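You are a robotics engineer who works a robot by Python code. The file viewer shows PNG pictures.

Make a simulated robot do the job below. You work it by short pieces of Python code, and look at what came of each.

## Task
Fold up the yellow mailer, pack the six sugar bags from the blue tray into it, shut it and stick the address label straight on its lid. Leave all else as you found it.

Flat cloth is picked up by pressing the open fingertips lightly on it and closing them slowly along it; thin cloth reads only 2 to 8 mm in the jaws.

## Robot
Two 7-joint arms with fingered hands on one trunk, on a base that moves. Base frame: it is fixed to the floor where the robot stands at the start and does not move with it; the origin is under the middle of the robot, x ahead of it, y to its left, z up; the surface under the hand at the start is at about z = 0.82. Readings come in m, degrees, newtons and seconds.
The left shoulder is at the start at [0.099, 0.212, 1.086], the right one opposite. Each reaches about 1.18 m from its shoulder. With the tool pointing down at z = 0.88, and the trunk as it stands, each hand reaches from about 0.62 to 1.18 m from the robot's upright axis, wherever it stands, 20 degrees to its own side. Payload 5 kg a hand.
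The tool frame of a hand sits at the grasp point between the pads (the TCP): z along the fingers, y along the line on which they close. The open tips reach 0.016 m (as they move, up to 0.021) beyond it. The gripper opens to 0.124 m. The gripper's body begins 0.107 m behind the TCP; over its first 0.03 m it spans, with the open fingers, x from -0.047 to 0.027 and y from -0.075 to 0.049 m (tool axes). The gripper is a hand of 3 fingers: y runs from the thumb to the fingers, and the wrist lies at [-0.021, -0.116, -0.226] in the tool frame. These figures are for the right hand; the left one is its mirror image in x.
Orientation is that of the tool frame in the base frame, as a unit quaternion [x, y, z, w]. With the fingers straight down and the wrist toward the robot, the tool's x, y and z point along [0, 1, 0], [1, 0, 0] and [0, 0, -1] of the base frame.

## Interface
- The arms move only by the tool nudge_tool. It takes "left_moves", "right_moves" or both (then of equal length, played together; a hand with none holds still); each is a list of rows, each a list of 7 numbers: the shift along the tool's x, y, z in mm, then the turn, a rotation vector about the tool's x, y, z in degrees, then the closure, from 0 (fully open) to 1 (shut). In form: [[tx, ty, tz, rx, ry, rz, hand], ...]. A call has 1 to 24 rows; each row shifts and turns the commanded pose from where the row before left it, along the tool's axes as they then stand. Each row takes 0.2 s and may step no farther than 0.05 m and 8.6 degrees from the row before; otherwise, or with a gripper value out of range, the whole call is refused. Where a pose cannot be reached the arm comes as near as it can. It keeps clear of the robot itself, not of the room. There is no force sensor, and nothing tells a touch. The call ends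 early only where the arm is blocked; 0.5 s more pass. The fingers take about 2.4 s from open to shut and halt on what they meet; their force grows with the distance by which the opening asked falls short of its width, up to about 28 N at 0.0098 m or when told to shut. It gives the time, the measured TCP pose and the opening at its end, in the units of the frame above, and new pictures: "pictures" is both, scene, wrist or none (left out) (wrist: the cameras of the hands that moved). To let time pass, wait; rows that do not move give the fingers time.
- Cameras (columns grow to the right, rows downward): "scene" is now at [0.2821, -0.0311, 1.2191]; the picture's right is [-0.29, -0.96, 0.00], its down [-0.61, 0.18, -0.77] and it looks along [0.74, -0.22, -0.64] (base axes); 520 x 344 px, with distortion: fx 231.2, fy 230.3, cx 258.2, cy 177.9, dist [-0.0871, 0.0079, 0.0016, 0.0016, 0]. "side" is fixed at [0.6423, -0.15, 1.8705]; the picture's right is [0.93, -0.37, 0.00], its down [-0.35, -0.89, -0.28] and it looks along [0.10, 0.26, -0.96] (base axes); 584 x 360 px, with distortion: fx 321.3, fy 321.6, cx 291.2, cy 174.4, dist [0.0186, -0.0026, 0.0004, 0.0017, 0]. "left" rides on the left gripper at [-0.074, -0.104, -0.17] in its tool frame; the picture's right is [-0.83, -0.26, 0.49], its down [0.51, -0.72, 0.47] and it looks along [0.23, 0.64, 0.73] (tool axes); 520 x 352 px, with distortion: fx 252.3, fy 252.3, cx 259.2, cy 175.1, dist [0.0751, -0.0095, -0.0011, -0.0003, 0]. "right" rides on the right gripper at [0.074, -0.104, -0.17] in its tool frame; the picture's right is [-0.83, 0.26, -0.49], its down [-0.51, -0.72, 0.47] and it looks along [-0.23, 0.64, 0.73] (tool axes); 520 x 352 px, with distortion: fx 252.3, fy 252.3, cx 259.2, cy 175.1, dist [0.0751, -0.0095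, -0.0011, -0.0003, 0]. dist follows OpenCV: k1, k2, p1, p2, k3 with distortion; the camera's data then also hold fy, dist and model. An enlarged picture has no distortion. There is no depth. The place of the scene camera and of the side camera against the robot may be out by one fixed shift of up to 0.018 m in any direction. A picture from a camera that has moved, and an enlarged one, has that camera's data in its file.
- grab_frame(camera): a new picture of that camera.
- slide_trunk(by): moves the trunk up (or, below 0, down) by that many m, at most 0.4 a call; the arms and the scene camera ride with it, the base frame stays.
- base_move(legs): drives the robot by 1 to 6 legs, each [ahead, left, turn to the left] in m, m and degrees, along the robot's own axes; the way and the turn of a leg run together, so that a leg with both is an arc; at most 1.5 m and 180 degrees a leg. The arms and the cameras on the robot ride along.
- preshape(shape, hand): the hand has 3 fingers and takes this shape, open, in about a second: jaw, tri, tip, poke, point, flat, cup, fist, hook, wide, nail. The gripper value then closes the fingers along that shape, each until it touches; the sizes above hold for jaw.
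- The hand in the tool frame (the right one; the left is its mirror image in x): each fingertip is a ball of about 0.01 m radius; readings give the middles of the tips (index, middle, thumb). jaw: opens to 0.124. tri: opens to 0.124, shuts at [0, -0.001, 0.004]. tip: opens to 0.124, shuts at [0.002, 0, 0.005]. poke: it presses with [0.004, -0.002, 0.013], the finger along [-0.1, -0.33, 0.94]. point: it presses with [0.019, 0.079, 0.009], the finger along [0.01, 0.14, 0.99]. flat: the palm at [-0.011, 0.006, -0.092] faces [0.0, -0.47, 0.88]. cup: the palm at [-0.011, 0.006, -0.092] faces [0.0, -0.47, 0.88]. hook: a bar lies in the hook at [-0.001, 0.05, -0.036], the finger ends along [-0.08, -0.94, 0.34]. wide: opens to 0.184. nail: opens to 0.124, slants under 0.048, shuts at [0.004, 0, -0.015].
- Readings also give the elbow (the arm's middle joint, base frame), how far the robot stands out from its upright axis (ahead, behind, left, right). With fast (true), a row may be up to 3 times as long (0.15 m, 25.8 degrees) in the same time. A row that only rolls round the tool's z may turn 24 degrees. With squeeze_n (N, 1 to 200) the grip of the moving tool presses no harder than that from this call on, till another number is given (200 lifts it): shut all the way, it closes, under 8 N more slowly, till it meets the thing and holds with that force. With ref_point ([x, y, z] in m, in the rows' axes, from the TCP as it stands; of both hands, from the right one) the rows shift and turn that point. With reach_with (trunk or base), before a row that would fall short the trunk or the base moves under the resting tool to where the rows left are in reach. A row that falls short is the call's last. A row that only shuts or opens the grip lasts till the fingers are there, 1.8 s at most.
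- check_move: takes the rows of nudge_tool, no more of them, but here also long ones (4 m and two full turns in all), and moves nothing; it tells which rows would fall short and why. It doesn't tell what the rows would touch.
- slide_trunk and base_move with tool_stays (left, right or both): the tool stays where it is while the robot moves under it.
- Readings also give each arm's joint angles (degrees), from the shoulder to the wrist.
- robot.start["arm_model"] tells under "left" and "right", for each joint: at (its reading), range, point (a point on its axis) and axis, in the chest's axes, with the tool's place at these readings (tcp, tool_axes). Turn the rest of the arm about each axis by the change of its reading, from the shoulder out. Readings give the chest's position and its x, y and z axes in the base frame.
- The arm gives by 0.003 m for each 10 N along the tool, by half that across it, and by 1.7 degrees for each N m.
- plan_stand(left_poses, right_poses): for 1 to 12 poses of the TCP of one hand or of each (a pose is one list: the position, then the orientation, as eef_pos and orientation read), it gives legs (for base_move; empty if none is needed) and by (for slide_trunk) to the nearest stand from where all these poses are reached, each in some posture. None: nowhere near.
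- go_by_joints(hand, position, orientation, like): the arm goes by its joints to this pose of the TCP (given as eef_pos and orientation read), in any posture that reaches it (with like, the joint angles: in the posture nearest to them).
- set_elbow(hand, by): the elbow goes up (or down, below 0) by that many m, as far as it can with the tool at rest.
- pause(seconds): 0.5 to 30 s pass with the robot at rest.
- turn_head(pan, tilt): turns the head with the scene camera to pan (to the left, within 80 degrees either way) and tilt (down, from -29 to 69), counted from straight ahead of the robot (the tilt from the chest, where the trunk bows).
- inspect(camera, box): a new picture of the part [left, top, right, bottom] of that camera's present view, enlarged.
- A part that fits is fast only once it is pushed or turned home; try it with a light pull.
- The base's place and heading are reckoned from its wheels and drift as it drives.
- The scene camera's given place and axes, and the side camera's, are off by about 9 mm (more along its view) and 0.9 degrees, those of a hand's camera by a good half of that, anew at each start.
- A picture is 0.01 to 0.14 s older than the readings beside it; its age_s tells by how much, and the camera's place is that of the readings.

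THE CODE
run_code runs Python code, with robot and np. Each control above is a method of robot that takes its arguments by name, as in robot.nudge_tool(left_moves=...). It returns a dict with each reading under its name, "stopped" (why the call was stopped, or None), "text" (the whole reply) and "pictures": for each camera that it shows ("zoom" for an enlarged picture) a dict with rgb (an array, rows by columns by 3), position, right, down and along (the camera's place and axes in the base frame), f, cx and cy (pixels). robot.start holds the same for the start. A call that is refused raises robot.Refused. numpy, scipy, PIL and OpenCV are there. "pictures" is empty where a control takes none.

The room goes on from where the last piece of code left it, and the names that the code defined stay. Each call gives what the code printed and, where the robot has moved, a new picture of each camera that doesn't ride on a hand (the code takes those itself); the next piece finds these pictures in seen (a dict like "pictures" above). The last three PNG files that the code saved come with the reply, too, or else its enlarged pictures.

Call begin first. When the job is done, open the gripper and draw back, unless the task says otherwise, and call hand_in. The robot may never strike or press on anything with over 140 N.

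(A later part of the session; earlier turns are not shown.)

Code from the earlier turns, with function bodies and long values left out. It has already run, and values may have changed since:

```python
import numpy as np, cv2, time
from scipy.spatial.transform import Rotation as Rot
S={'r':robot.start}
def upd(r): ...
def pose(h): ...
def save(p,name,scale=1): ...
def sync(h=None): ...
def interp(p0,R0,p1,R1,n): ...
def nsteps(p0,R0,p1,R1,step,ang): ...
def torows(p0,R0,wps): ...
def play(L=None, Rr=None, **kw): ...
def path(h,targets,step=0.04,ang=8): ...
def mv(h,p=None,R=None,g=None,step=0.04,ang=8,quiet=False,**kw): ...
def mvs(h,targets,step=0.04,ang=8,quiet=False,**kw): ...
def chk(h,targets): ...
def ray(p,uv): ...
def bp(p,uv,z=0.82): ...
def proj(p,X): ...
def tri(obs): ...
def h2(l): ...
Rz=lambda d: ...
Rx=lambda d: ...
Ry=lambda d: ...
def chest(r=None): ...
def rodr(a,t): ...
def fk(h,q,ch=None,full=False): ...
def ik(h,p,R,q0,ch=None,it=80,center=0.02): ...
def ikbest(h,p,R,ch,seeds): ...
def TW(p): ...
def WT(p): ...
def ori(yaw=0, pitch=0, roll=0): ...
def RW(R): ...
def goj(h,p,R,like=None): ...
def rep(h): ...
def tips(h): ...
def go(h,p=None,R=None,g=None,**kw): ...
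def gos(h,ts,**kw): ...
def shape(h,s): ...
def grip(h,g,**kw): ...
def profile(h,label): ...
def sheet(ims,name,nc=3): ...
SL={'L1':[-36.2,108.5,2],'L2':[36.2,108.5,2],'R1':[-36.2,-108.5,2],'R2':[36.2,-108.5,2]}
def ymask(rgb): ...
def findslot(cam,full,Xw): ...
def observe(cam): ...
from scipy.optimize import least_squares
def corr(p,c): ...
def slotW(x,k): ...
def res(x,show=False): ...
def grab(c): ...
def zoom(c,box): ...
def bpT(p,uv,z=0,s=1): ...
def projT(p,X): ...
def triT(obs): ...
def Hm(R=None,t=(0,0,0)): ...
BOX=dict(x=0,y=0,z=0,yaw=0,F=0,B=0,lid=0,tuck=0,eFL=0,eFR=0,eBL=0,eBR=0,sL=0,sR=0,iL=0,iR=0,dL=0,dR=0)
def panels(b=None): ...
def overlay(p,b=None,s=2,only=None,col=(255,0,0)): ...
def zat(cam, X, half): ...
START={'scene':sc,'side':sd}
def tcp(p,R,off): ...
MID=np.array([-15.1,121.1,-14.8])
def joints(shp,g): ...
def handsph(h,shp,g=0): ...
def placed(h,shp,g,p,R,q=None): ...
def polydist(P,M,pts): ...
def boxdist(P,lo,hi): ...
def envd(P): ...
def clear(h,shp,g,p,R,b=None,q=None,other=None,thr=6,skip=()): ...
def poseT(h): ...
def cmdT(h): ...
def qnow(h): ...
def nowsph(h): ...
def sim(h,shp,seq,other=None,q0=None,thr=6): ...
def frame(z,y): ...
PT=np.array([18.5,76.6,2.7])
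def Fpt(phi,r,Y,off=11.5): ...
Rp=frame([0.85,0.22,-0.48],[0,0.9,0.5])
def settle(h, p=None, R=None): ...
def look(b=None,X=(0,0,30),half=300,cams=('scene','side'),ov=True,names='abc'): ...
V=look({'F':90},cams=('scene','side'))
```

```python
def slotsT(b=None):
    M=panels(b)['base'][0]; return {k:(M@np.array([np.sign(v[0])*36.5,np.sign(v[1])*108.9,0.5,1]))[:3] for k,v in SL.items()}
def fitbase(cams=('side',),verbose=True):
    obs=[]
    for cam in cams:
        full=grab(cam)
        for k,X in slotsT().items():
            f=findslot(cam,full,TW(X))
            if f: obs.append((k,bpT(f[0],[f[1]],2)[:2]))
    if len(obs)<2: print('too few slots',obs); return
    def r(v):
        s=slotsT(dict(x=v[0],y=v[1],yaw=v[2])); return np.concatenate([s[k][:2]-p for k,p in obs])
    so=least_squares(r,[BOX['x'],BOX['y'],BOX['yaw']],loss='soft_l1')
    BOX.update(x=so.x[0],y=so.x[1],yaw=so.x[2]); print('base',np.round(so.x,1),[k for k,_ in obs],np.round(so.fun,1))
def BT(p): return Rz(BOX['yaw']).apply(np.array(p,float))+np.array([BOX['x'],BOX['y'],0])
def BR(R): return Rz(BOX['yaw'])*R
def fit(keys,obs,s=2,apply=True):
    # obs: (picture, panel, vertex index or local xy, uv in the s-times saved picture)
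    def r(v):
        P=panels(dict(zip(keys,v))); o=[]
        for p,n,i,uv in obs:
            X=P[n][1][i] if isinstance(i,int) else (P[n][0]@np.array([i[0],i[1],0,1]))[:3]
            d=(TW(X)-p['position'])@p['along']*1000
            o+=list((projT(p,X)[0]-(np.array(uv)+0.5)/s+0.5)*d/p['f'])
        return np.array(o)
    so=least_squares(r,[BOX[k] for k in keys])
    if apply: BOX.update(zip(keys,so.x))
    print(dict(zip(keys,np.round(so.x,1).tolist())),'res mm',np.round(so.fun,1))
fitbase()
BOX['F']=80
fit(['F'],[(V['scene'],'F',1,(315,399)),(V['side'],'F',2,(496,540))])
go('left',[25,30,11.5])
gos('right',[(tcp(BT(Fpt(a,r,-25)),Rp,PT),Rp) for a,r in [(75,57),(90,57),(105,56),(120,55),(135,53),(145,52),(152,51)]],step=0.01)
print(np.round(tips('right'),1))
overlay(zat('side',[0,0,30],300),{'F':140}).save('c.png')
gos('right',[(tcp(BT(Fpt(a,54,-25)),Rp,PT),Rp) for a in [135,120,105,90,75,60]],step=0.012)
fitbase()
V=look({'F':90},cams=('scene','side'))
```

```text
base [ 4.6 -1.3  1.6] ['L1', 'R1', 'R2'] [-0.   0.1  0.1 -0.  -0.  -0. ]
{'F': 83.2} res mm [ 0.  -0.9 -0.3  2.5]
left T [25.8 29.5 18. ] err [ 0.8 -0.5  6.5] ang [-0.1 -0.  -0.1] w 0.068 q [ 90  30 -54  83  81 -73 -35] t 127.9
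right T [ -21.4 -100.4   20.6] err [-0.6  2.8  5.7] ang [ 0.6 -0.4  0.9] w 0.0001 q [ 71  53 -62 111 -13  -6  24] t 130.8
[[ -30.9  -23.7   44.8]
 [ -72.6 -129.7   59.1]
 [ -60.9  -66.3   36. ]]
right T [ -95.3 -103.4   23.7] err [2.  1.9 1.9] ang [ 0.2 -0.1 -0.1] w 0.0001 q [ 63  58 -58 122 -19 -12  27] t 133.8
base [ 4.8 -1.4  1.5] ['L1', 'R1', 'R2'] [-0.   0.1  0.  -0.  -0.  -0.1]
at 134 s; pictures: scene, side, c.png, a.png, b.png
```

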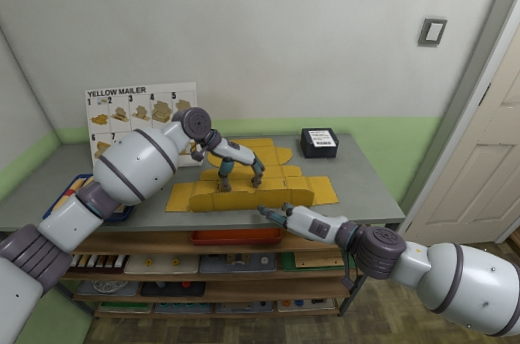

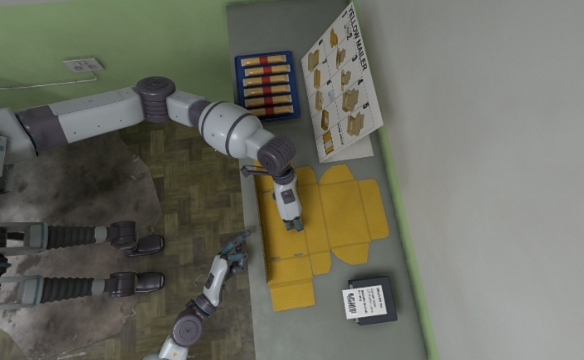

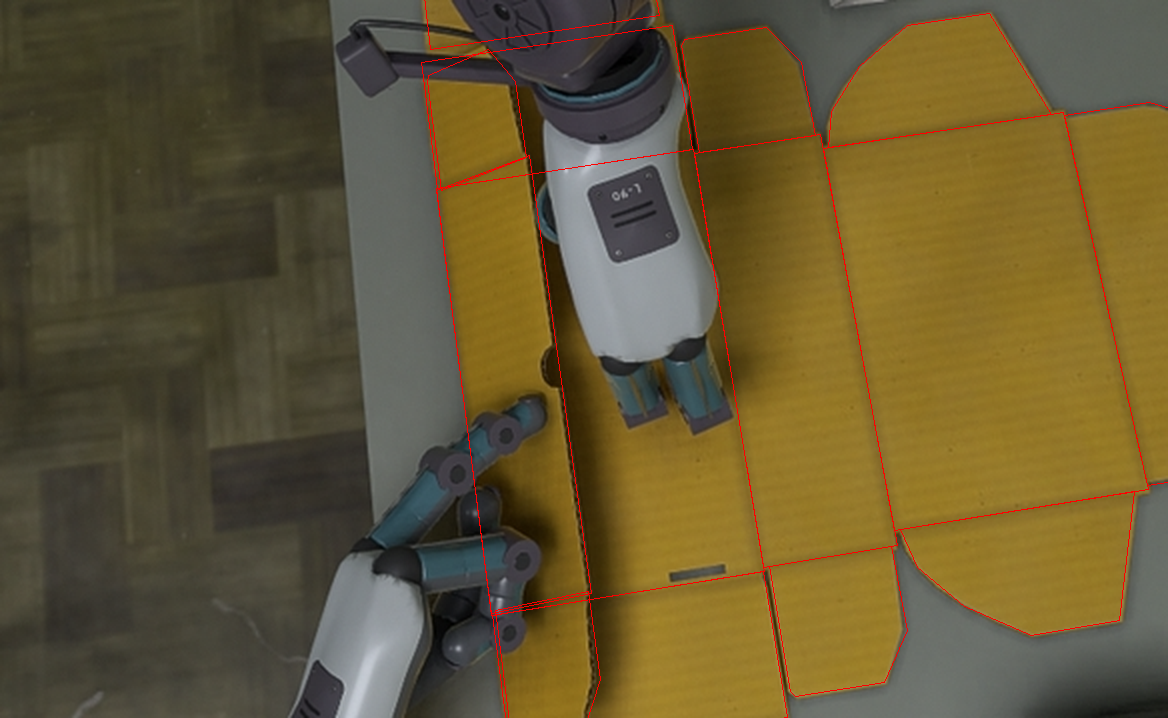

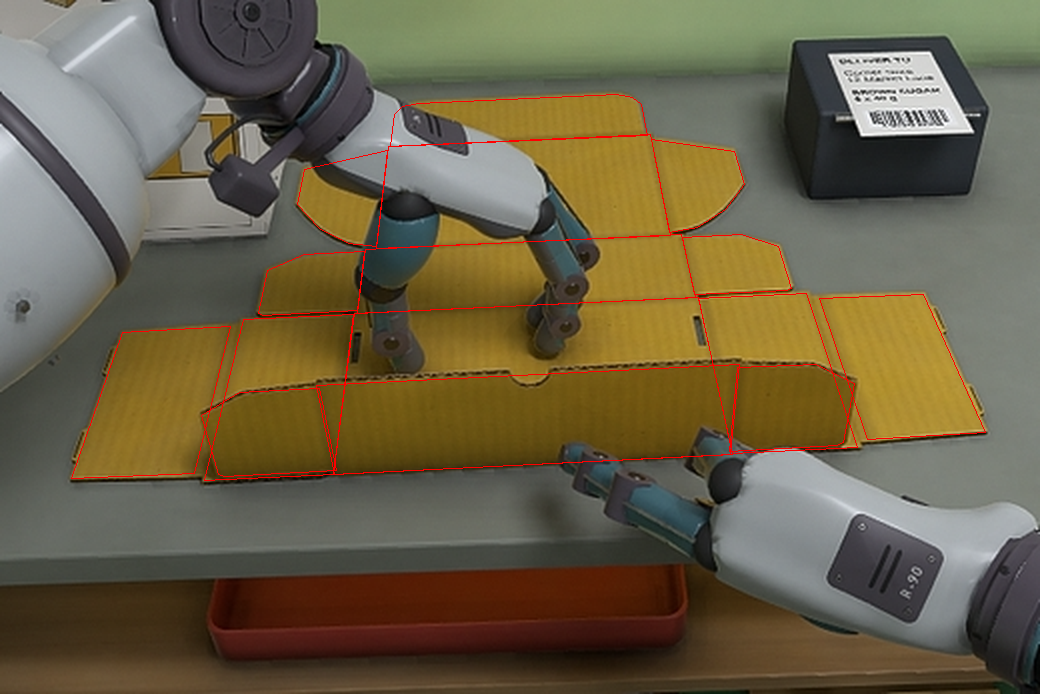

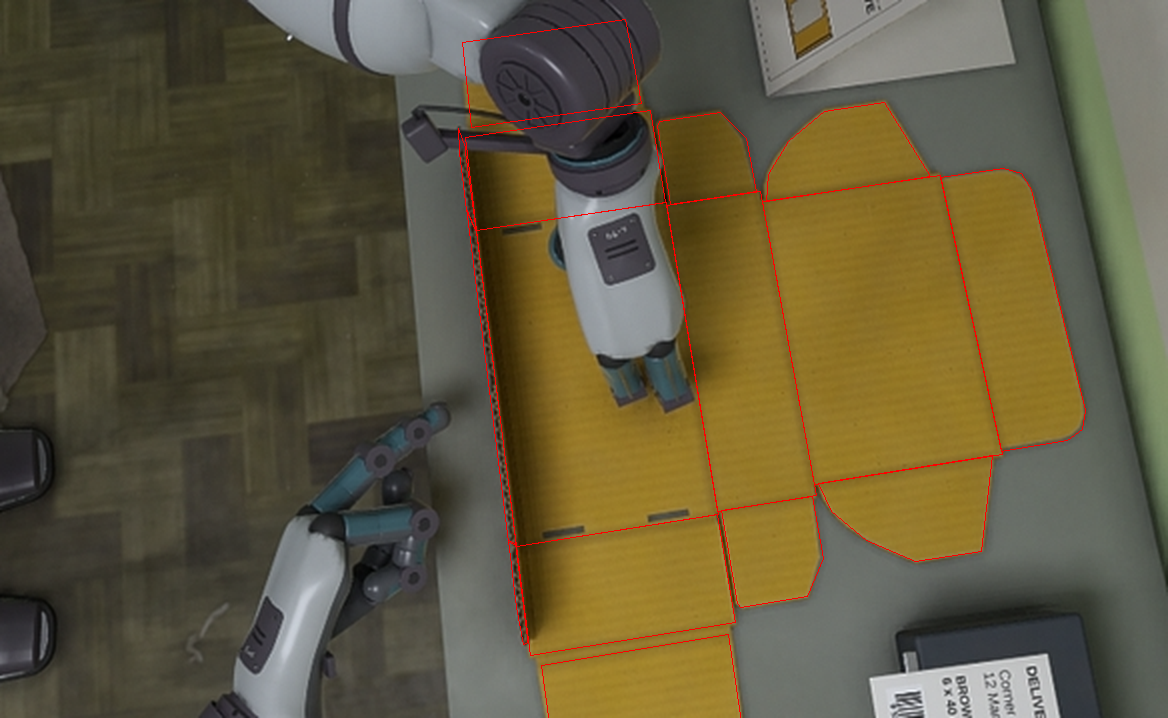

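```python
BOX['F']=91; BOX['pitch']=0
_panels=panels
def panels(b=None):
    b={**BOX,**(b or {})}; P=_panels(b)
    if b.get('pitch',0):
        M0=Hm(Rz(b['yaw']),(b['x'],b['y'],b['z']+1.5)); A=M0@Hm(None,(-70.5,0,0))@Hm(Ry(-b['pitch']))@Hm(None,(70.5,0,0))@np.linalg.inv(M0)
        P={n:(A@M,(A[:3,:3]@pts.T).T+A[:3,3]) for n,(M,pts) in P.items()}
    return P
def ppt(n,a,c,off,b=None): return (panels(b)[n][0]@np.array([a,c,off,1]))[:3]
TIP={'point':np.array([18.5,76.6,2.7]),'flat':MID,'poke':np.array([3.5,8.5,6]),'jaw':np.array([-4,6,5.]),'hook':np.array([-15,51,-9.])}
def mir(h,v): return np.array(v,float)*([-1,1,1] if h=='left' else [1,1,1])
def search(h,shp,g,conds,tipoff=None,N=3000,skipn=('Itip','Idist'),other=None,top=8,seed=0,pref=None,cap=25,qseed=None):
    tipoff=mir(h,TIP[shp]) if tipoff is None else np.array(tipoff,float)
    Nn,P0,Rr=handsph(h,shp,g); keep=~np.isin(Nn,skipn); P0=P0-tipoff
    Rs=Rot.random(N*3,random_state=seed); sg=1 if h=='right' else -1
    ax=Rs.apply([0,0.6,0.8]); ok=(ax[:,2]<0.15)&(ax[:,0]>-0.5)&(ax[:,1]*sg>-0.5); 
    if pref is not None: ok&=pref(Rs)
    Rs=Rs[np.where(ok)[0][:N]]; Ms=Rs.as_matrix(); Q=np.einsum('nij,kj->nki',Ms,P0); sc=np.full(len(Ms),1e9)
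    for tp,b in conds:
        idx=np.where(sc>-3)[0]
        if not len(idx): break
        P=(Q[idx]+tp).reshape(-1,3); D=envd(P); d=np.minimum(D['table'],np.min([D[k]-8 for k in('wall','disp','board')],0))
        dp=np.min([polydist(P,M,pts) for M,pts in panels(b).values()],0).reshape(len(idx),-1); dp[:,~keep]=99
        d=d.reshape(len(idx),-1); d[:,~keep]+=10
        d=np.minimum(d,dp)
        if other is not None:
            from scipy.spatial import cKDTree
            dd=np.full(len(P),1e9)
            for c,r_ in zip(other[1][::2],other[2][::2]): dd=np.minimum(dd,np.linalg.norm(P-c,axis=1)-r_-10)
            d=np.minimum(d,dd.reshape(len(idx),-1))
        sc[idx]=np.minimum(sc[idx],(d-Rr).min(1))
    out=[]
    for i in np.argsort(-sc)[:60]:
        if sc[i]<-3: break
        R=Rs[int(i)]; q=np.array(qseed or [90,40,-50,100,80,-70,-10.]); ms=[]; cl=[]
        for tp,b in (conds[0],conds[-1]):
            p=tcp(tp,R,tipoff); q,e,m=ik(h,TW(p),RW(R),q,it=40); ms.append(m if e<0.002 else -1)
            cl+=[c for c in clear(h,shp,g,p,R,b,q,other,0) if 'fore' in c]
        if min(ms)>5: out.append((min(sc[i],cap)+min(min(ms),25)*0.3-5*len(cl),sc[i],min(ms),R,q,cl))
    out.sort(key=lambda o:-o[0])
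    for o in out[:top]: print('clr %.0f marg %.0f'%(o[1],o[2]),'z',np.round(o[3].apply([0,0,1]),2),'y',np.round(o[3].apply([0,1,0]),2),np.round(o[4]).astype(int),o[5])
    return [o[3] for o in out[:top]]
def Bc(phi,r=25,Y=-80): b={'B':phi}; return (ppt('lid',r,Y,-11.5,b),b)
t0=time.time()
for shp in ['point','flat','poke']:
    sk=('Itip','Idist') if shp!='flat' else ('Mtip','Mdist')
    print(shp,'low'); search('right',shp,0,[(Bc(30)[0],{'pitch':22,'F':110,'B':-6}),Bc(30),Bc(60),Bc(90)],skipn=sk,top=4)
    print(shp,'high'); search('right',shp,0,[Bc(45),Bc(90),Bc(145)],skipn=sk,top=4)
print(time.time()-t0)
```

```text
point low
point high
flat low
flat high
poke low
poke high
12.656188488006592
at 134 s; pictures: none, as the robot has not moved
```

```python
for shp in ['point','flat']:
    sk=('Itip','Idist') if shp!='flat' else ('Mtip','Mdist')
    for cs in [[30],[45],[60],[90],[145],[60,90],[90,145]]:
        print(shp,cs); search('right',shp,0,[Bc(c) for c in cs],skipn=sk,top=2,N=5000)
```

```text
point [30]
point [45]
point [60]
point [90]
point [145]
clr 12 marg 20 z [-0.5  -0.39 -0.77] y [ 0.33  0.74 -0.59] [119  27 -89  68 102 -94 -15] []
clr 12 marg 20 z [-0.42 -0.35 -0.84] y [ 0.13  0.89 -0.44] [116  26 -85  62 105 -94 -35] []
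point [60, 90]
point [90, 145]
flat [30]
flat [45]
flat [60]
flat [90]
clr 5 marg 9 z [-0.88  0.29 -0.38] y [ 0.47  0.36 -0.81] [ 117   22  -79   47  117 -105   30] []
clr 6 marg 7 z [-0.89  0.25 -0.37] y [ 0.44  0.33 -0.83] [ 119   19  -82   42  117 -108   28] []
flat [145]
clr 13 marg 16 z [-0.76  0.29 -0.59] y [ 0.5  -0.33 -0.8 ] [125  24 -94  75 109 -98  78] []
clr 14 marg 15 z [-0.83 -0.1  -0.55] y [ 0.47  0.43 -0.77] [121  30 -90  72 113 -99  22] []
flat [60, 90]
flat [90, 145]
clr 5 marg 9 z [-0.88  0.29 -0.38] y [ 0.47  0.36 -0.81] [113  34 -79  71 119 -97  39] []
clr 6 marg 7 z [-0.89  0.25 -0.37] y [ 0.44  0.33 -0.83] [ 115   32  -81   68  119 -100   39] []
at 134 s; pictures: none, as the robot has not moved
```

```python
def quickreach(h,Wr,ax):
    # Wr wrist positions (n,3) table mm, ax hand axes; returns smallest wrist bend over a range of elbow swivels
    _,_,JP,_=fk(h,qnow(h),None,True); Sh=WT(JP[1]); L1=np.linalg.norm(JP[3]-JP[1])*1000; L2=np.linalg.norm(JP[5]-JP[3])*1000
    d=Wr-Sh; D=np.linalg.norm(d,axis=1); u=d/D[:,None]; a=(L1**2-L2**2+D**2)/(2*D); hh=np.sqrt(np.maximum(L1**2-a**2,0))
    dn=np.array([0,0,-1.])-u*(-u[:,2:3]); dn/=np.linalg.norm(dn,axis=1)[:,None]; ou=np.cross(u,dn)*(-1 if h=='right' else 1)
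    best=np.full(len(Wr),999.)
    for s in np.radians([40,60,80,100]):
        E=Sh+u*a[:,None]+hh[:,None]*(dn*np.cos(s)+ou*np.sin(s)); f=(Wr-E)/L2
        best=np.minimum(best,np.degrees(np.arccos(np.clip((f*ax).sum(1),-1,1))))
    best[(D<380)|(D>L1+L2-30)]=999
    return best
def search(h,shp,g,conds,tipoff=None,N=4000,skipn=('Itip','Idist'),other=None,top=4,seed=0,pref=None,cap=15,qseed=None,nik=25,bend=100,quiet=False):
    tipoff=mir(h,TIP[shp]) if tipoff is None else np.array(tipoff,float)
    Nn,P0,Rr=handsph(h,shp,g); keep=~np.isin(Nn,skipn); P0=P0-tipoff
    Rs=Rot.random(N*10,random_state=seed); ax=Rs.apply([0,0.6,0.8]); ok=ax[:,2]<0.35
    wr=Rs.apply(mir(h,[-21,-116,-226])-tipoff); bd=np.zeros(len(ax))
    for tp,b in (conds[0],conds[-1]): bd=np.maximum(bd,quickreach(h,wr+tp,ax))
    ok&=bd<bend; ok&=Rs.apply([0,0.8,-0.6])[:,2]>-0.45
    if pref is not None: ok&=pref(Rs)
    ii=np.where(ok)[0][:N]
    if not len(ii): return []
    Rs=Rs[ii]; bd=bd[ii]; Ms=Rs.as_matrix(); Q=np.einsum('nij,kj->nki',Ms,P0); sc=np.full(len(Ms),1e9)
    for tp,b in conds:
        idx=np.where(sc>-6)[0]
        if not len(idx): break
        P=(Q[idx]+tp).reshape(-1,3); D=envd(P); d=np.minimum(D['table'],np.min([D[k]-8 for k in('wall','disp','board')],0))
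        dp=np.min([polydist(P,M,pts) for M,pts in panels(b).values()],0).reshape(len(idx),-1); dp[:,~keep]=99
        d=d.reshape(len(idx),-1); d[:,~keep]+=10; d=np.minimum(d,dp)
        if other is not None:
            dd=np.full(len(P),1e9)
            for c,r_ in zip(other[1][::3],other[2][::3]): dd=np.minimum(dd,np.linalg.norm(P-c,axis=1)-r_-10)
            d=np.minimum(d,dd.reshape(len(idx),-1))
        sc[idx]=np.minimum(sc[idx],(d-Rr).min(1))
    out=[]
    for i in np.argsort(-(np.minimum(sc,cap)-0.1*np.maximum(bd-75,0)))[:nik]:
        if sc[i]<-6: break
        R=Rs[int(i)]; q=np.array(qseed or [90,40,-50,100,80,-70,-10.]); ms=[]; cl=[]
        for tp,b in (conds[0],conds[-1]):
            p=tcp(tp,R,tipoff); q,e,m=ik(h,TW(p),RW(R),q,it=30); ms.append(m if e<0.002 else -1)
            cl+=[c for c in clear(h,shp,g,p,R,b,q,other,0) if 'fore' in c]
        if min(ms)>3: out.append((min(sc[i],cap)+min(min(ms),25)*0.3-5*len(cl),sc[i],min(ms),R,q,cl))
    out.sort(key=lambda o:-o[0])
    if not quiet:
      if not out: print('   none; best clearance %.0f'%sc.max())
      for o in out[:top]: print('   clr %.0f marg %.0f'%(o[1],o[2]),'z',np.round(o[3].apply([0,0,1]),2),'y',np.round(o[3].apply([0,1,0]),2),np.round(o[4]).astype(int),o[5])
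    return [o[3] for o in out[:top]]
def Bc(phi,r=25,Y=-80,**kw): b={'B':phi,**kw}; return (ppt('lid',r,Y,-11.5,b),b)
t0=time.time()
for kw in [{},dict(x=-25,y=60,yaw=-90)]:
  for shp in ['point','flat']:
    sk=('Itip','Idist') if shp!='flat' else ('Mtip','Mdist','Itip','Idist')
    for cs in [[25],[55],[55,90],[55,90,145]]:
        print(kw,shp,cs); search('right',shp,0,[Bc(c,**kw) for c in cs],skipn=sk,top=1,N=2500,nik=12)
print(time.time()-t0)
```

```text
{} point [25]
   none; best clearance -10
{} point [55]
   none; best clearance -8
{} point [55, 90]
   none; best clearance -8
{} point [55, 90, 145]
   none; best clearance -8
{} flat [25]
   none; best clearance -9
{} flat [55]
   clr -5 marg 23 z [-0.59  0.76 -0.28] y [0.72 0.65 0.25] [ 80  19 -21  45 114 -92 -21] []
{} flat [55, 90]
   none; best clearance -8
{} flat [55, 90, 145]
   none; best clearance -8
{'x': -25, 'y': 60, 'yaw': -90} point [25]
   clr 7 marg 31 z [0.14 0.98 0.11] y [ 0.95 -0.17  0.25] [ 22   8   1 108 110 -43 -11] []
{'x': -25, 'y': 60, 'yaw': -90} point [55]
   clr 11 marg 36 z [-0.32  0.93  0.18] y [ 0.89  0.36 -0.28] [ 37  30  -9 108 109 -59  40] []
{'x': -25, 'y': 60, 'yaw': -90} point [55, 90]
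   clr 11 marg 33 z [-0.32  0.93  0.18] y [ 0.89  0.36 -0.28] [ 40  30 -15 111 105 -53  46] []
{'x': -25, 'y': 60, 'yaw': -90} point [55, 90, 145]
   clr 8 marg 41 z [-0.36  0.82 -0.45] y [0.79 0.52 0.32] [ 51  28 -26 103 100 -55  -4] []
{'x': -25, 'y': 60, 'yaw': -90} flat [25]
   clr 8 marg 31 z [ 0.7   0.64 -0.31] y [-0.13  0.55  0.83] [  34    8    9   92  110  -68 -118] []
{'x': -25, 'y': 60, 'yaw': -90} flat [55]
   clr 13 marg 34 z [-0.27  0.87  0.41] y [ 0.95  0.3  -0.01] [ 27  12   3 110 116 -63  24] []
{'x': -25, 'y': 60, 'yaw': -90} flat [55, 90]
   clr 12 marg 32 z [-0.3   0.88  0.37] y [0.95 0.29 0.06] [ 28  11  -3 112 114 -59  20] []
{'x': -25, 'y': 60, 'yaw': -90} flat [55, 90, 145]
   clr 10 marg 40 z [ 0.1   0.69 -0.72] y [0.23 0.69 0.69] [ 47  29 -25 104  99 -54 -58] []
49.02138352394104
at 134 s; pictures: none, as the robot has not moved
```

```python
print('tray',np.round(bpT(START['side'],[(241,124),(301,118),(292,51),(235,57)],15)))
print('disp',np.round(bpT(START['side'],[(350,279),(390,276),(397,320),(360,326)],75)))
def outline(b):
    o=[]
    for n,(M,pts) in panels(b).items():
        for a,c in zip(pts,np.roll(pts,-1,0)): o+=[a+(c-a)*t for t in np.linspace(0,1,8)]
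    return np.array(o)
OB={'disp':((150,-328,-99),(292,-198,300)),'board':((155,183,-99),(350,590,300)),'tray':((-105,325,-99),(100,580,300)),'wall':((372,-900,-99),(500,900,300))}
def obd(b):
    P=outline(b); return {k:round(float(boxdist(P,*v).min())) for k,v in OB.items()}
PATH=[(5,-1,1.5),(-60,0,0),(-95,10,-10),(-115,30,-22),(-120,50,-35),(-115,60,-50),(-95,60,-65),(-65,60,-78),(-30,60,-90)]
for xx,yy,ya in PATH:
    b=dict(x=xx,y=yy,yaw=ya); print(xx,yy,ya,obd(b),np.round(ppt('F',35,0,0,b)))
```

```text
tray [[-98. 360.  15.]
 [116. 357.  15.]
 [120. 640.  15.]
 [-98. 639.  15.]]
disp [[ 181. -199.   75.]
 [ 298. -205.   75.]
 [ 291. -322.   75.]
 [ 186. -324.   75.]]
5 -1 1.5 {'disp': 31, 'board': 13, 'tray': 63, 'wall': 25} [-65.  -3.  36.]
-60 0 0 {'disp': 33, 'board': 18, 'tray': 64, 'wall': 92} [-130.   -0.   36.]
-95 10 -10 {'disp': 29, 'board': 49, 'tray': 48, 'wall': 118} [-164.   22.   36.]
-115 30 -22 {'disp': 14, 'board': 78, 'tray': 29, 'wall': 141} [-180.   56.   36.]
-120 50 -35 {'disp': 26, 'board': 74, 'tray': 25, 'wall': 164} [-177.   90.   36.]
-115 60 -50 {'disp': 29, 'board': 30, 'tray': 49, 'wall': 199} [-160.  114.   36.]
-95 60 -65 {'disp': 17, 'board': 18, 'tray': 99, 'wall': 204} [-125.  123.   36.]
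-65 60 -78 {'disp': 46, 'board': 7, 'tray': 158, 'wall': 169} [-80. 128.  36.]
-30 60 -90 {'disp': 20, 'board': 53, 'tray': 194, 'wall': 141} [-30. 130.  36.]
at 134 s; pictures: none, as the robot has not moved
```

```python
OB['tray']=((-100,355,-99),(122,642,300))
PATH=[(BOX['x'],BOX['y'],BOX['yaw']),(-60,0,0),(-98,12,-10),(-120,35,-22),(-122,52,-35),(-118,60,-50),(-105,62,-65),(-78,55,-78),(-50,58,-90),(-25,60,-90)]
for a,c in zip(PATH,PATH[1:]):
    for t in (0.5,1): 
        v=np.array(a)+(np.array(c)-a)*t; print(np.round(v),min(obd(dict(x=v[0],y=v[1],yaw=v[2])).items(),key=lambda k:k[1]),end='; ')
print()
gos('right',[(tcp([-150,-120,100],Rp,PT),Rp),([-150,-380,220],ori(45,0))])
go('left',[25,30,130],step=0.03)
upd(robot.pause(seconds=0.5)); sync()
fitbase()
def pinchF(b,dz=0): return ppt('F',36,0,0,{**b,'F':90})+[0,0,dz], ori(b['yaw'],0)
seq=[(*pinchF(dict(x=a,y=c,yaw=d),20),1,dict(x=a,y=c,yaw=d,z=20)) for a,c,d in PATH]
sim('left','jaw',seq)
print(chk('left',[(TW(s[0]),RW(s[1])) for s in seq]))
```

```text
[-28.  -1.   1.] ('board', 15); [-60.   0.   0.] ('board', 18); [-79.   6.  -5.] ('disp', 18); [-98  12 -10] ('disp', 33); [-109.   24.  -16.] ('disp', 36); [-120   35  -22] ('disp', 19); [-121.   44.  -28.] ('disp', 14); [-122   52  -35] ('disp', 28); [-120.   56.  -42.] ('disp', 32); [-118   60  -50] ('disp', 31); [-112.   61.  -58.] ('disp', 19); [-105   62  -65] ('disp', 27); [-92.  58. -72.] ('board', 13); [-78  55 -78] ('board', 12); [-64.  56. -84.] ('disp', 37); [-50  58 -90] ('disp', 37); [-38.  59. -90.] ('disp', 25); [-25  60 -90] ('disp', 16); 
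right T [-148.7 -378.5  221.3] err [1.3 1.5 1.3] ang [-0.  -0.1  0.1] w 0.1189 q [108  79 -65 114 100 -66 -11] t 137.8
left T [ 23.8  29.4 127.9] err [-1.2 -0.6 -2.1] ang [-0.1  0.2 -0.1] w 0.0675 q [ 97  30 -52  85  84 -80 -30] t 139.0
base [ 4.6 -1.3  1.6] ['R1', 'R2'] [ 0.  0. -0. -0.]
[-66.  -3.  57.] {'x': 5, 'y': -1, 'yaw': 2, 'z': 20} IK ok 24 [100  34 -75 114  39 -91  75] ['F-Mtip -6']
[-130.    0.   58.] {'x': -60, 'y': 0, 'yaw': 0, 'z': 20} IK ok 21 [108  38 -86 123  42 -89  85] ['F-Mtip -6']
[-167.   24.   58.] {'x': -98, 'y': 12, 'yaw': -10, 'z': 20} IK ok 14 [107  44 -86 130  43 -83  76] ['F-Mtip -6']
[-185.   61.   58.] {'x': -120, 'y': 35, 'yaw': -22, 'z': 20} IK ok 12 [102  52 -81 132  46 -74  61] ['F-Mtip -6']
[-180.   92.   58.] {'x': -122, 'y': 52, 'yaw': -35, 'z': 20} IK ok 14 [ 98  58 -75 130  55 -64  40] ['F-Mtip -6']
[-163.  114.   58.] {'x': -118, 'y': 60, 'yaw': -50, 'z': 20} IK ok 20 [ 96  59 -71 124  69 -58  14] ['F-Mtip -6']
[-135.  126.   58.] {'x': -105, 'y': 62, 'yaw': -65, 'z': 20} IK ok 29 [ 95  57 -68 115  84 -59 -12] ['F-Mtip -6']
[-93. 124.  58.] {'x': -78, 'y': 55, 'yaw': -78, 'z': 20} IK ok 40 [ 94  51 -64 104  94 -66 -32] ['F-Mtip -6']
[-50. 128.  58.] {'x': -50, 'y': 58, 'yaw': -90, 'z': 20} IK ok 41 [ 96  45 -63  93 101 -74 -50] ['F-Mtip -6']
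[-25. 130.  58.] {'x': -25, 'y': 60, 'yaw': -90, 'z': 20} IK ok 39 [ 97  43 -63  88 101 -76 -52] ['F-Mtip -6']
every row is in reach
left fingertips at the last pose, as now bent (base frame): [[0.663, 0.099, 0.874], [0.687, 0.092, 0.875], [0.693, 0.182, 0.876]]
at 140 s; pictures: scene, side, 257_zoom.png, 258_zoom.png, 259_zoom.png
```

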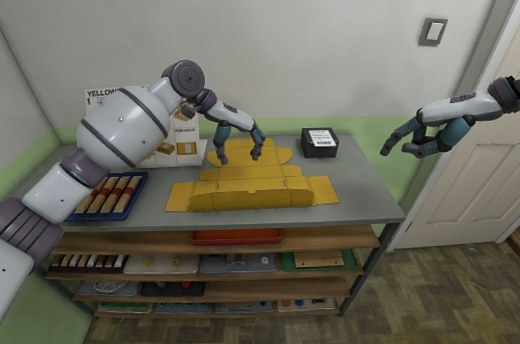

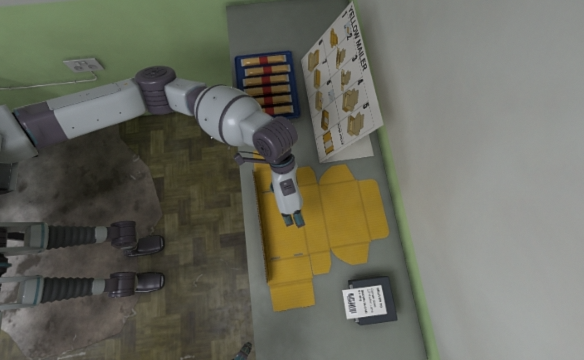

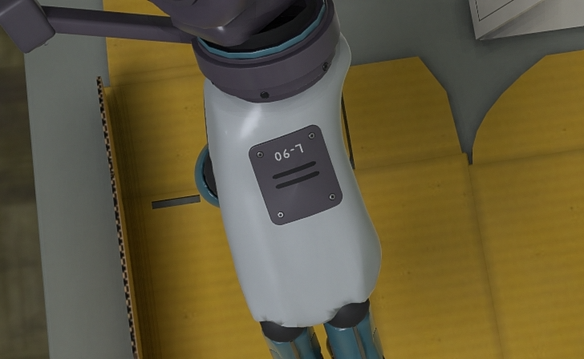

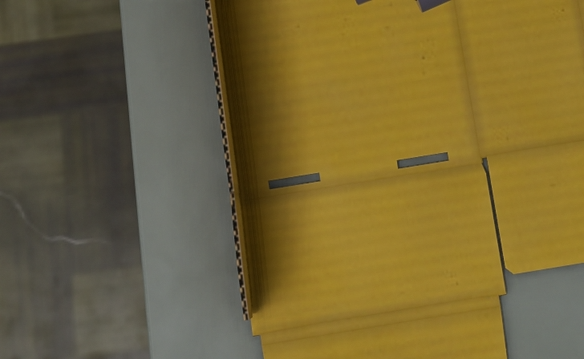

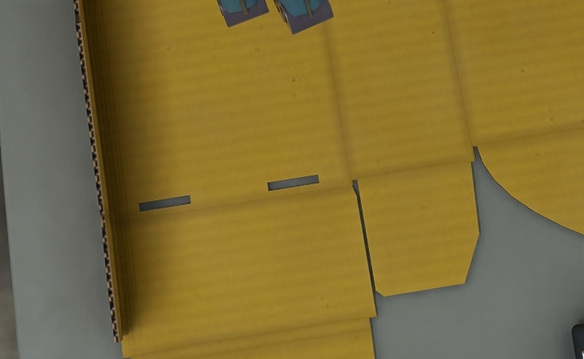

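```python
def blank():  # keeps stray enlargements out of the reply
    pass
p,R=pinchF(dict(x=BOX['x'],y=BOX['y'],yaw=BOX['yaw']))
gos('left',[(p+[0,0,90],R,0.6)]); settle('left')
go('left',p,step=0.02)
grip('left',1,squeeze_n=20); rep('left'); print(S['r']['left_fingertips'])
go('left',p+[0,0,20],step=0.008)
V=look({'z':20},cams=('scene','left'),X=(50,0,30))
```

```text
left T [-65.   -0.1 129.8] err [0.8 3.2 2.3] ang [-0.1 -0.3  0.1] w 0.0508 q [  93   29  -58  115   36 -102   64] t 142.0
left T [-66.5  -5.2  37.2] err [-0.7 -1.9 -0.3] ang [ 0.2 -0.1 -0.2] w 0.0508 q [ 86  30 -62 114  30 -96  66] t 144.9
left T [-66.7  -5.   37.2] err [-0.9 -1.7 -0.3] ang [ 0.1 -0.1  0. ] w 0.0006 q [ 86  30 -62 113  30 -96  66] t 148.2
[[-0.0087, 0.0073, 0.0056], [0.016, 0.0085, 0.0026], [-0.0007, -0.0104, 0.0039]]
left T [-67.2  -4.4  56.1] err [-1.3 -1.1 -1.4] ang [0.1 0.1 0.1] w 0.0007 q [ 88  30 -61 114  32 -97  66] t 149.2
at 149 s; pictures: scene, side, a.png, b.png
```

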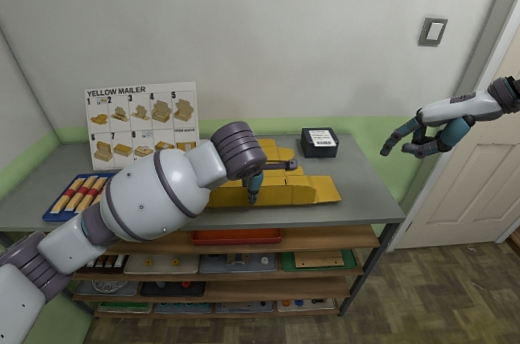

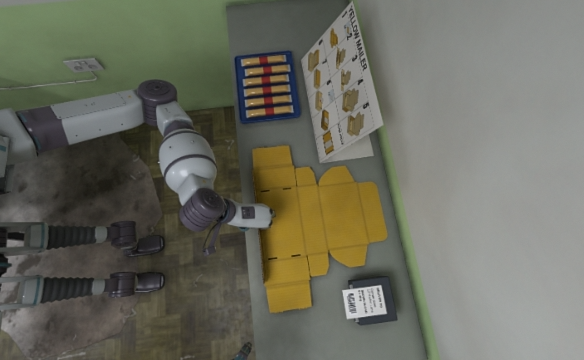

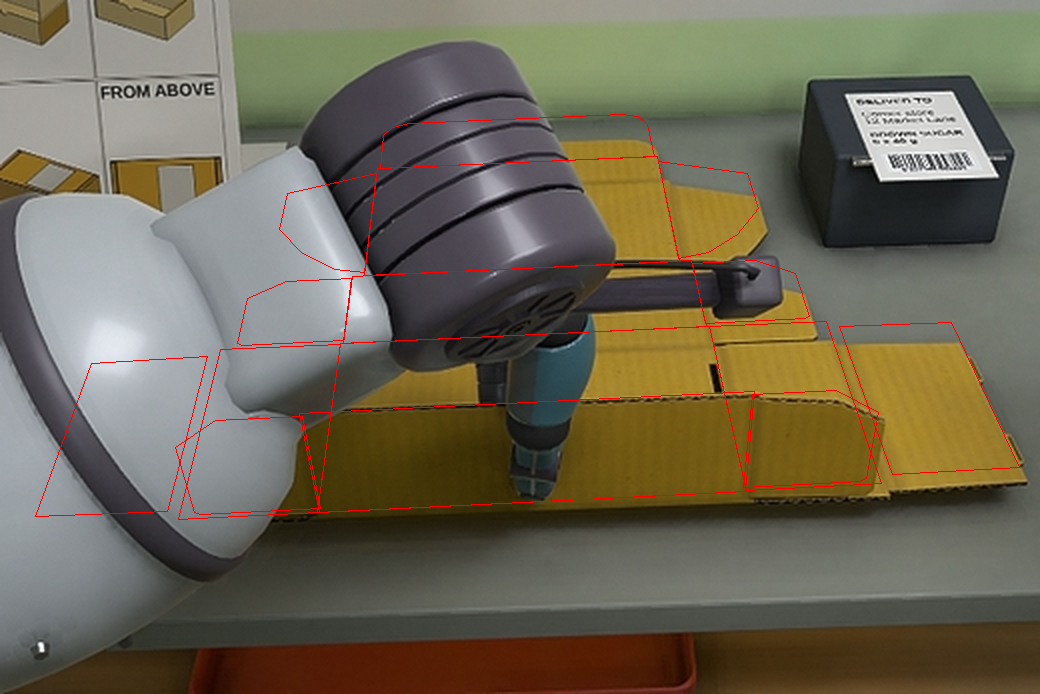

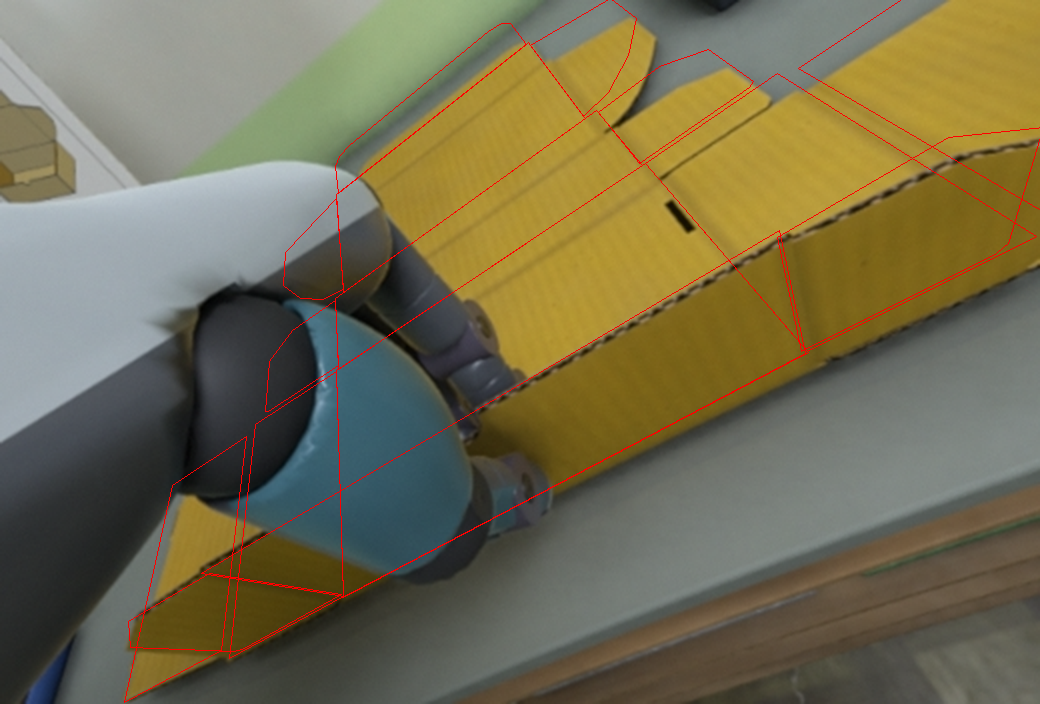

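```python
def carry(vs,dz=20,step=0.015,ang=3):
    gos('left',[pinchF(dict(x=a,y=c,yaw=d),dz) for a,c,d in vs],step=step,ang=ang); BOX.update(x=vs[-1][0],y=vs[-1][1],yaw=vs[-1][2])
carry(PATH[1:4])
V=look(cams=('side',),X=(0,30,0),half=400)
```

```text
left T [-185.1   59.    56.3] err [ 0.2 -2.4 -1.2] ang [-0.3  0.2  0.3] w 0.0007 q [ 82  47 -58 132  43 -84  50] t 152.3
at 152 s; pictures: scene, side, a.png
```

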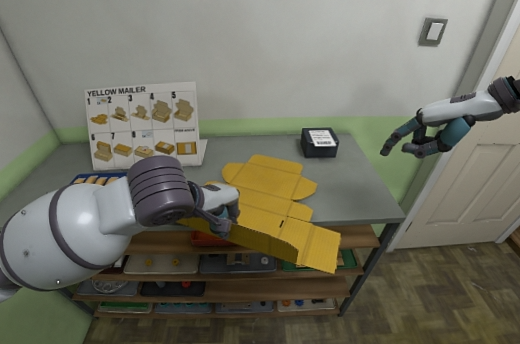

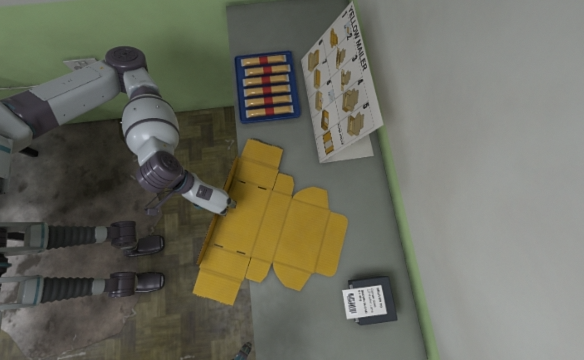

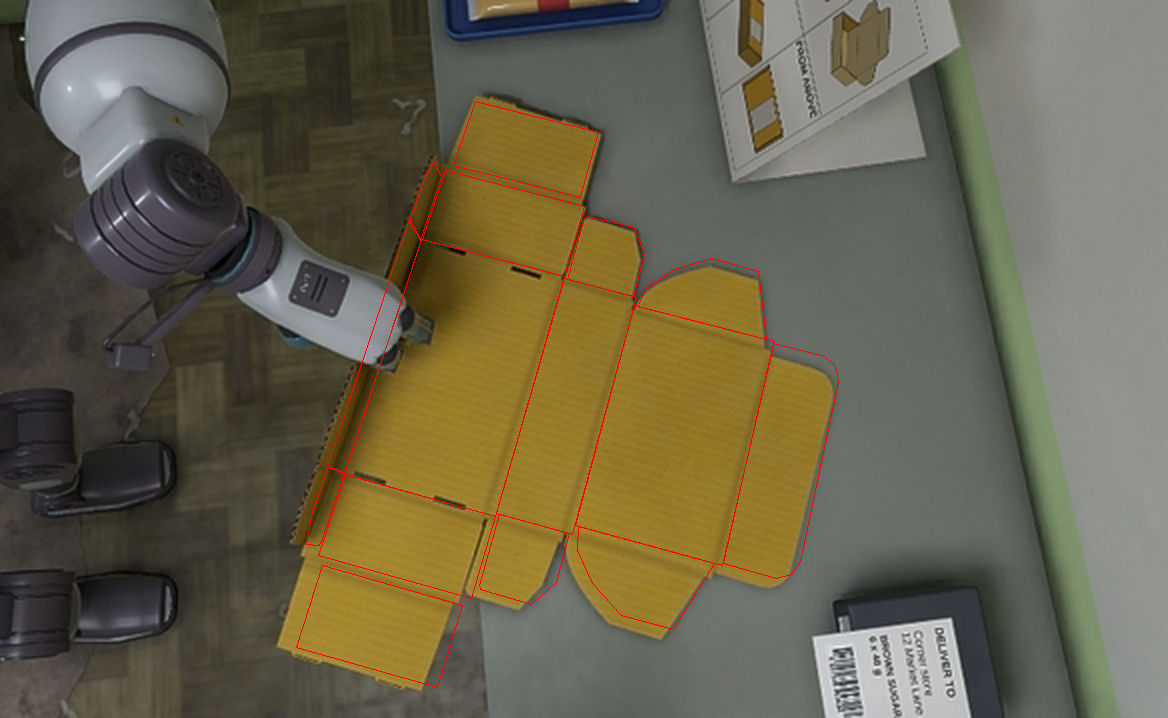

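```python
carry(PATH[4:7]); overlay(zat('side',[0,30,0],540)).save('b.png')
carry(PATH[7:9]); carry([(-28,62,-89)]); carry([(-28,62,-89)],dz=0,step=0.007)
fitbase()
V=look(cams=('side',),X=(0,0,0),half=400)
```

```text
left T [-135.9  125.2   56.4] err [-1.1 -0.7 -1.1] ang [-0.5  0.1  0. ] w 0.001 q [ 86  55 -57 115  82 -65 -12] t 155.7
left T [-49.9 126.2  57.4] err [ 0.1 -2.3 -0.1] ang [-0.3 -0.   0.2] w 0.0002 q [ 92  44 -57  93  97 -77 -49] t 158.0
left T [-28.9 129.3  57.1] err [ 0.3 -3.2 -0.4] ang [ 0.1 -0.1 -0.1] w 0.0003 q [ 93  42 -57  89  97 -78 -50] t 159.0
left T [-29.4 131.7  37.1] err [-0.2 -0.8 -0.4] ang [ 0.  -0.2  0. ] w 0.0004 q [ 92  42 -57  89  96 -77 -51] t 160.3
base [-34.6  63.1 -94.7] ['L1', 'L2', 'R1', 'R2'] [-0.1 -0.  -0.1  0.   0.1  0.2  0.1 -0.2]
at 160 s; pictures: scene, side, b.png, a.png
```

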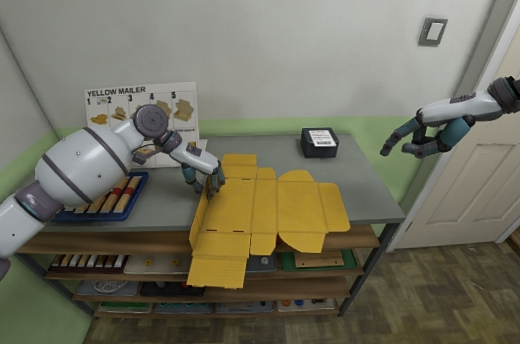

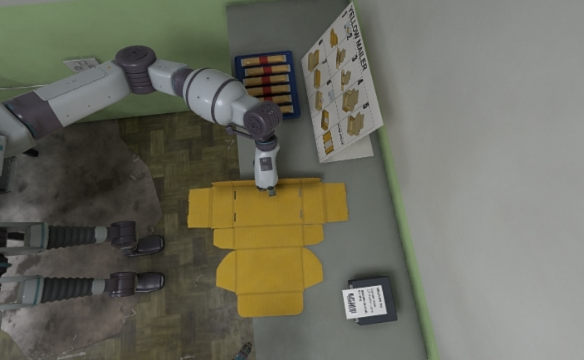

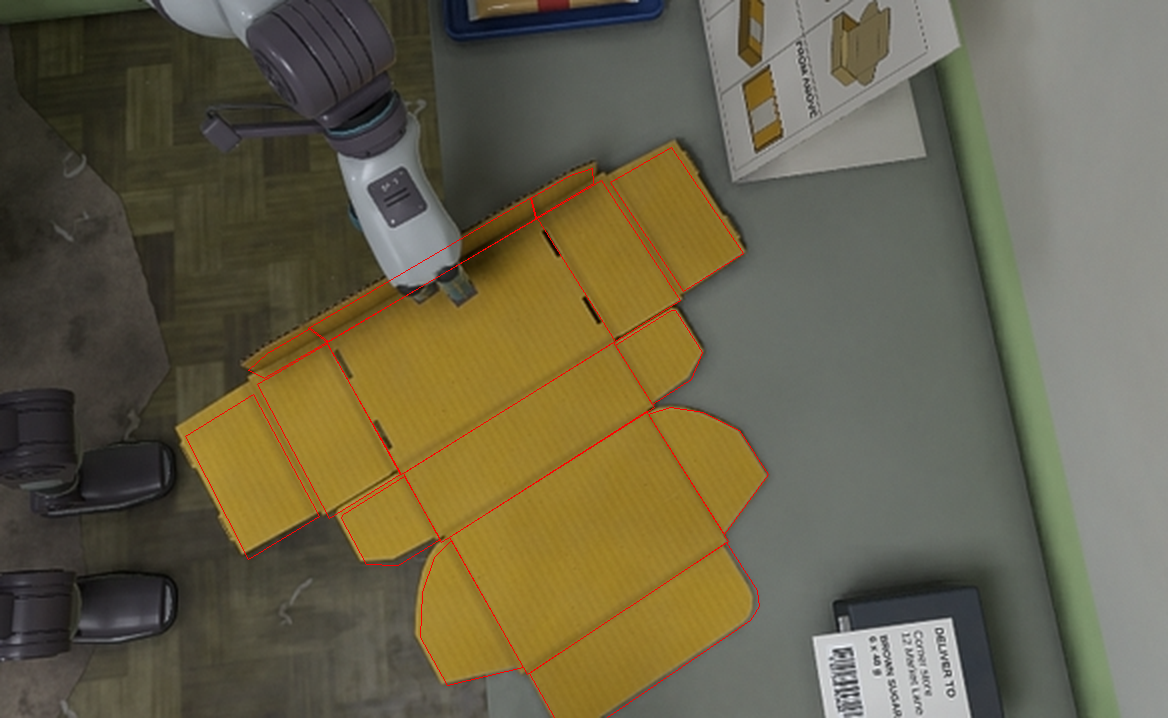

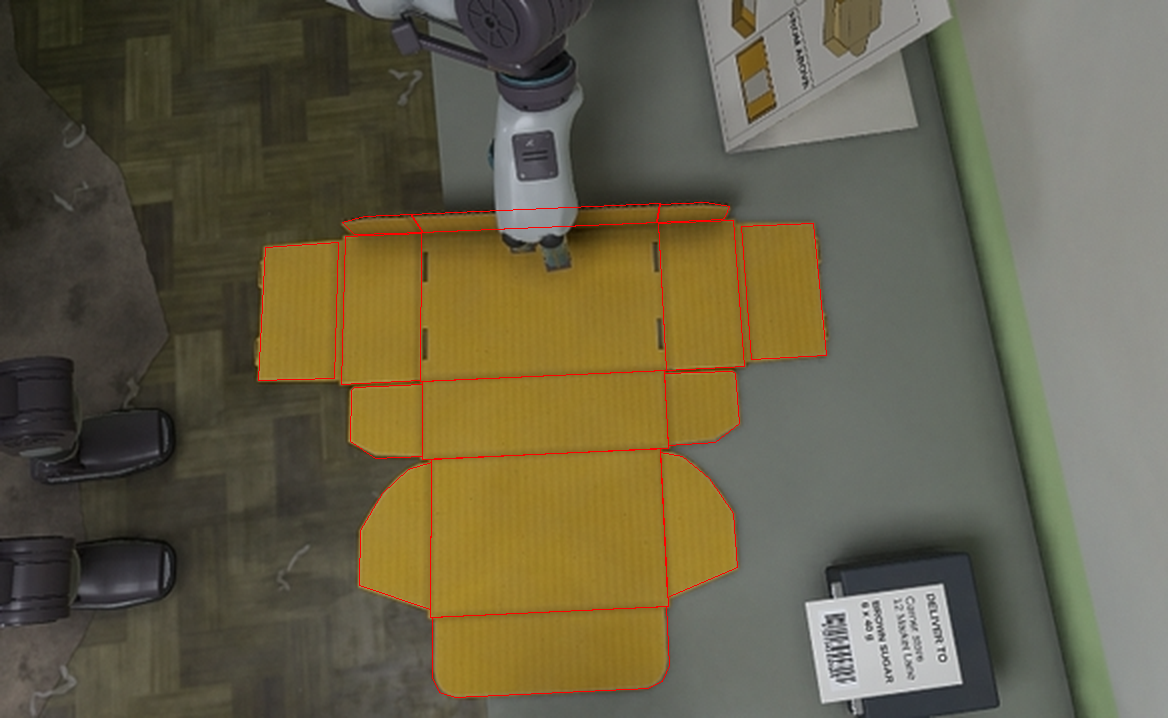

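```python
grip('left',0.5); go('left',cmdT('left')[0]+[0,0,90],step=0.03); fitbase()
Rh=ori(-35,0); ph=BT([12,-30,11.5])
print(ph); sim('left','jaw',[(ph+[0,0,7],Rh,0.45,{'B':b}) for b in (0,90,100)])
oth=placed('left','jaw',0.45,ph,Rh,ik('left',TW(ph),RW(Rh),qnow('left'))[0])
def Bc(phi,r=20,Y=-88,**kw): b={'B':phi,**kw}; return (ppt('lid',r,Y,-11.5,b),b)
print(Bc(0)[0])
for shp in ['point','flat','poke']:
    sk=('Itip','Idist') if shp!='flat' else ('Mtip','Mdist')
    for cs in [[0,30,60,90],[0,30,60,90,145]]:
        print(shp,cs); search('right',shp,0,[Bc(c) for c in cs],skipn=sk,top=3,N=5000,nik=15)
```

```text
left T [-30.8 130.4 126.7] err [-1.6 -2.1 -0.8] ang [-0.4  0.1  0. ] w 0.0603 q [ 98  42 -56  90 100 -82 -47] t 163.6
base [-34.4  63.4 -94.8] ['L1', 'L2', 'R1', 'R2'] [-0.  -0.  -0.1  0.1  0.2 -0.  -0.1 -0. ]
[-65.3317  53.9348  11.5   ]
[-65.  54.  18.] {'B': 0} IK ok 32 [ 90  44 -66 112  53 -66  29] ['table-Mtip 4', 'base-Mtip 0']
[-65.  54.  18.] {'B': 90} IK ok 32 [ 91  45 -67 112  54 -65  29] ['table-Mtip 4', 'base-Mtip 0']
[-65.  54.  18.] {'B': 100} IK ok 32 [ 92  45 -68 112  54 -65  30] ['table-Mtip 4', 'base-Mtip 0', 'B-Iprox -3', 'lid-palm -9', 'dR-cam -2']
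[-135.5578  -89.1894  -10.    ]
point [0, 30, 60, 90]
   clr 5 marg 32 z [-0.31  0.84  0.45] y [ 0.93  0.36 -0.04] [ 30   9  -4 106 115 -61  24] []
   clr 5 marg 29 z [-0.07  0.92  0.37] y [1.   0.05 0.07] [ 24   6  -6 112 110 -45  10] []
   clr 5 marg 32 z [-0.3   0.88  0.37] y [0.95 0.29 0.06] [ 30   9  -4 105 114 -60  15] []
point [0, 30, 60, 90, 145]
   clr -5 marg 36 z [-0.39  0.82  0.42] y [ 0.83  0.51 -0.23] [ 37  13 -15 102 110 -60  36] []
   clr -5 marg 35 z [-0.3   0.94  0.17] y [ 0.95  0.32 -0.07] [ 35  18 -19 109 102 -47  26] []
   clr -3 marg 17 z [1.   0.08 0.04] y [-0.08  0.99  0.08] [ 47  38 -47 127 -23 -20 -29] []
flat [0, 30, 60, 90]
   clr 4 marg 30 z [ 0.28  0.92 -0.29] y [0.02 0.29 0.96] [ 36   7  -2  94 116 -71 -91] []
   clr 4 marg 32 z [ 0.18  0.93 -0.31] y [0.04 0.31 0.95] [ 39   9  -3  92 117 -74 -87] []
   clr 3 marg 32 z [ 0.28  0.9  -0.34] y [0.18 0.3  0.94] [ 32   9  -3 100 113 -64 -81] []
flat [0, 30, 60, 90, 145]
   clr 0 marg 39 z [ 0.25  0.81 -0.54] y [0.16 0.51 0.84] [ 37  16 -15 102 103 -55 -76] []
   clr -1 marg 38 z [ 0.28  0.81 -0.52] y [0.18 0.49 0.85] [ 35  15 -14 103 103 -53 -77] []
   clr -1 marg 32 z [ 0.2   0.89 -0.4 ] y [0.27 0.34 0.9 ] [ 33   9 -11 100 108 -57 -76] []
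poke [0, 30, 60, 90]
   clr -1 marg 28 z [0.75 0.55 0.37] y [ 0.58 -0.82  0.03] [ 25   7 -32 116  85  35   9] []
   clr -1 marg 26 z [0.64 0.71 0.31] y [ 0.72 -0.69  0.09] [ 26  15 -31 118  95  25   5] []
   clr -2 marg 27 z [0.77 0.47 0.43] y [-0.41  0.88 -0.24] [ 55  49 -53 117  -3  18 -65] []
poke [0, 30, 60, 90, 145]
   none; best clearance -6
at 164 s; pictures: scene, side, 294_zoom.png, 295_zoom.png, 296_zoom.png
```

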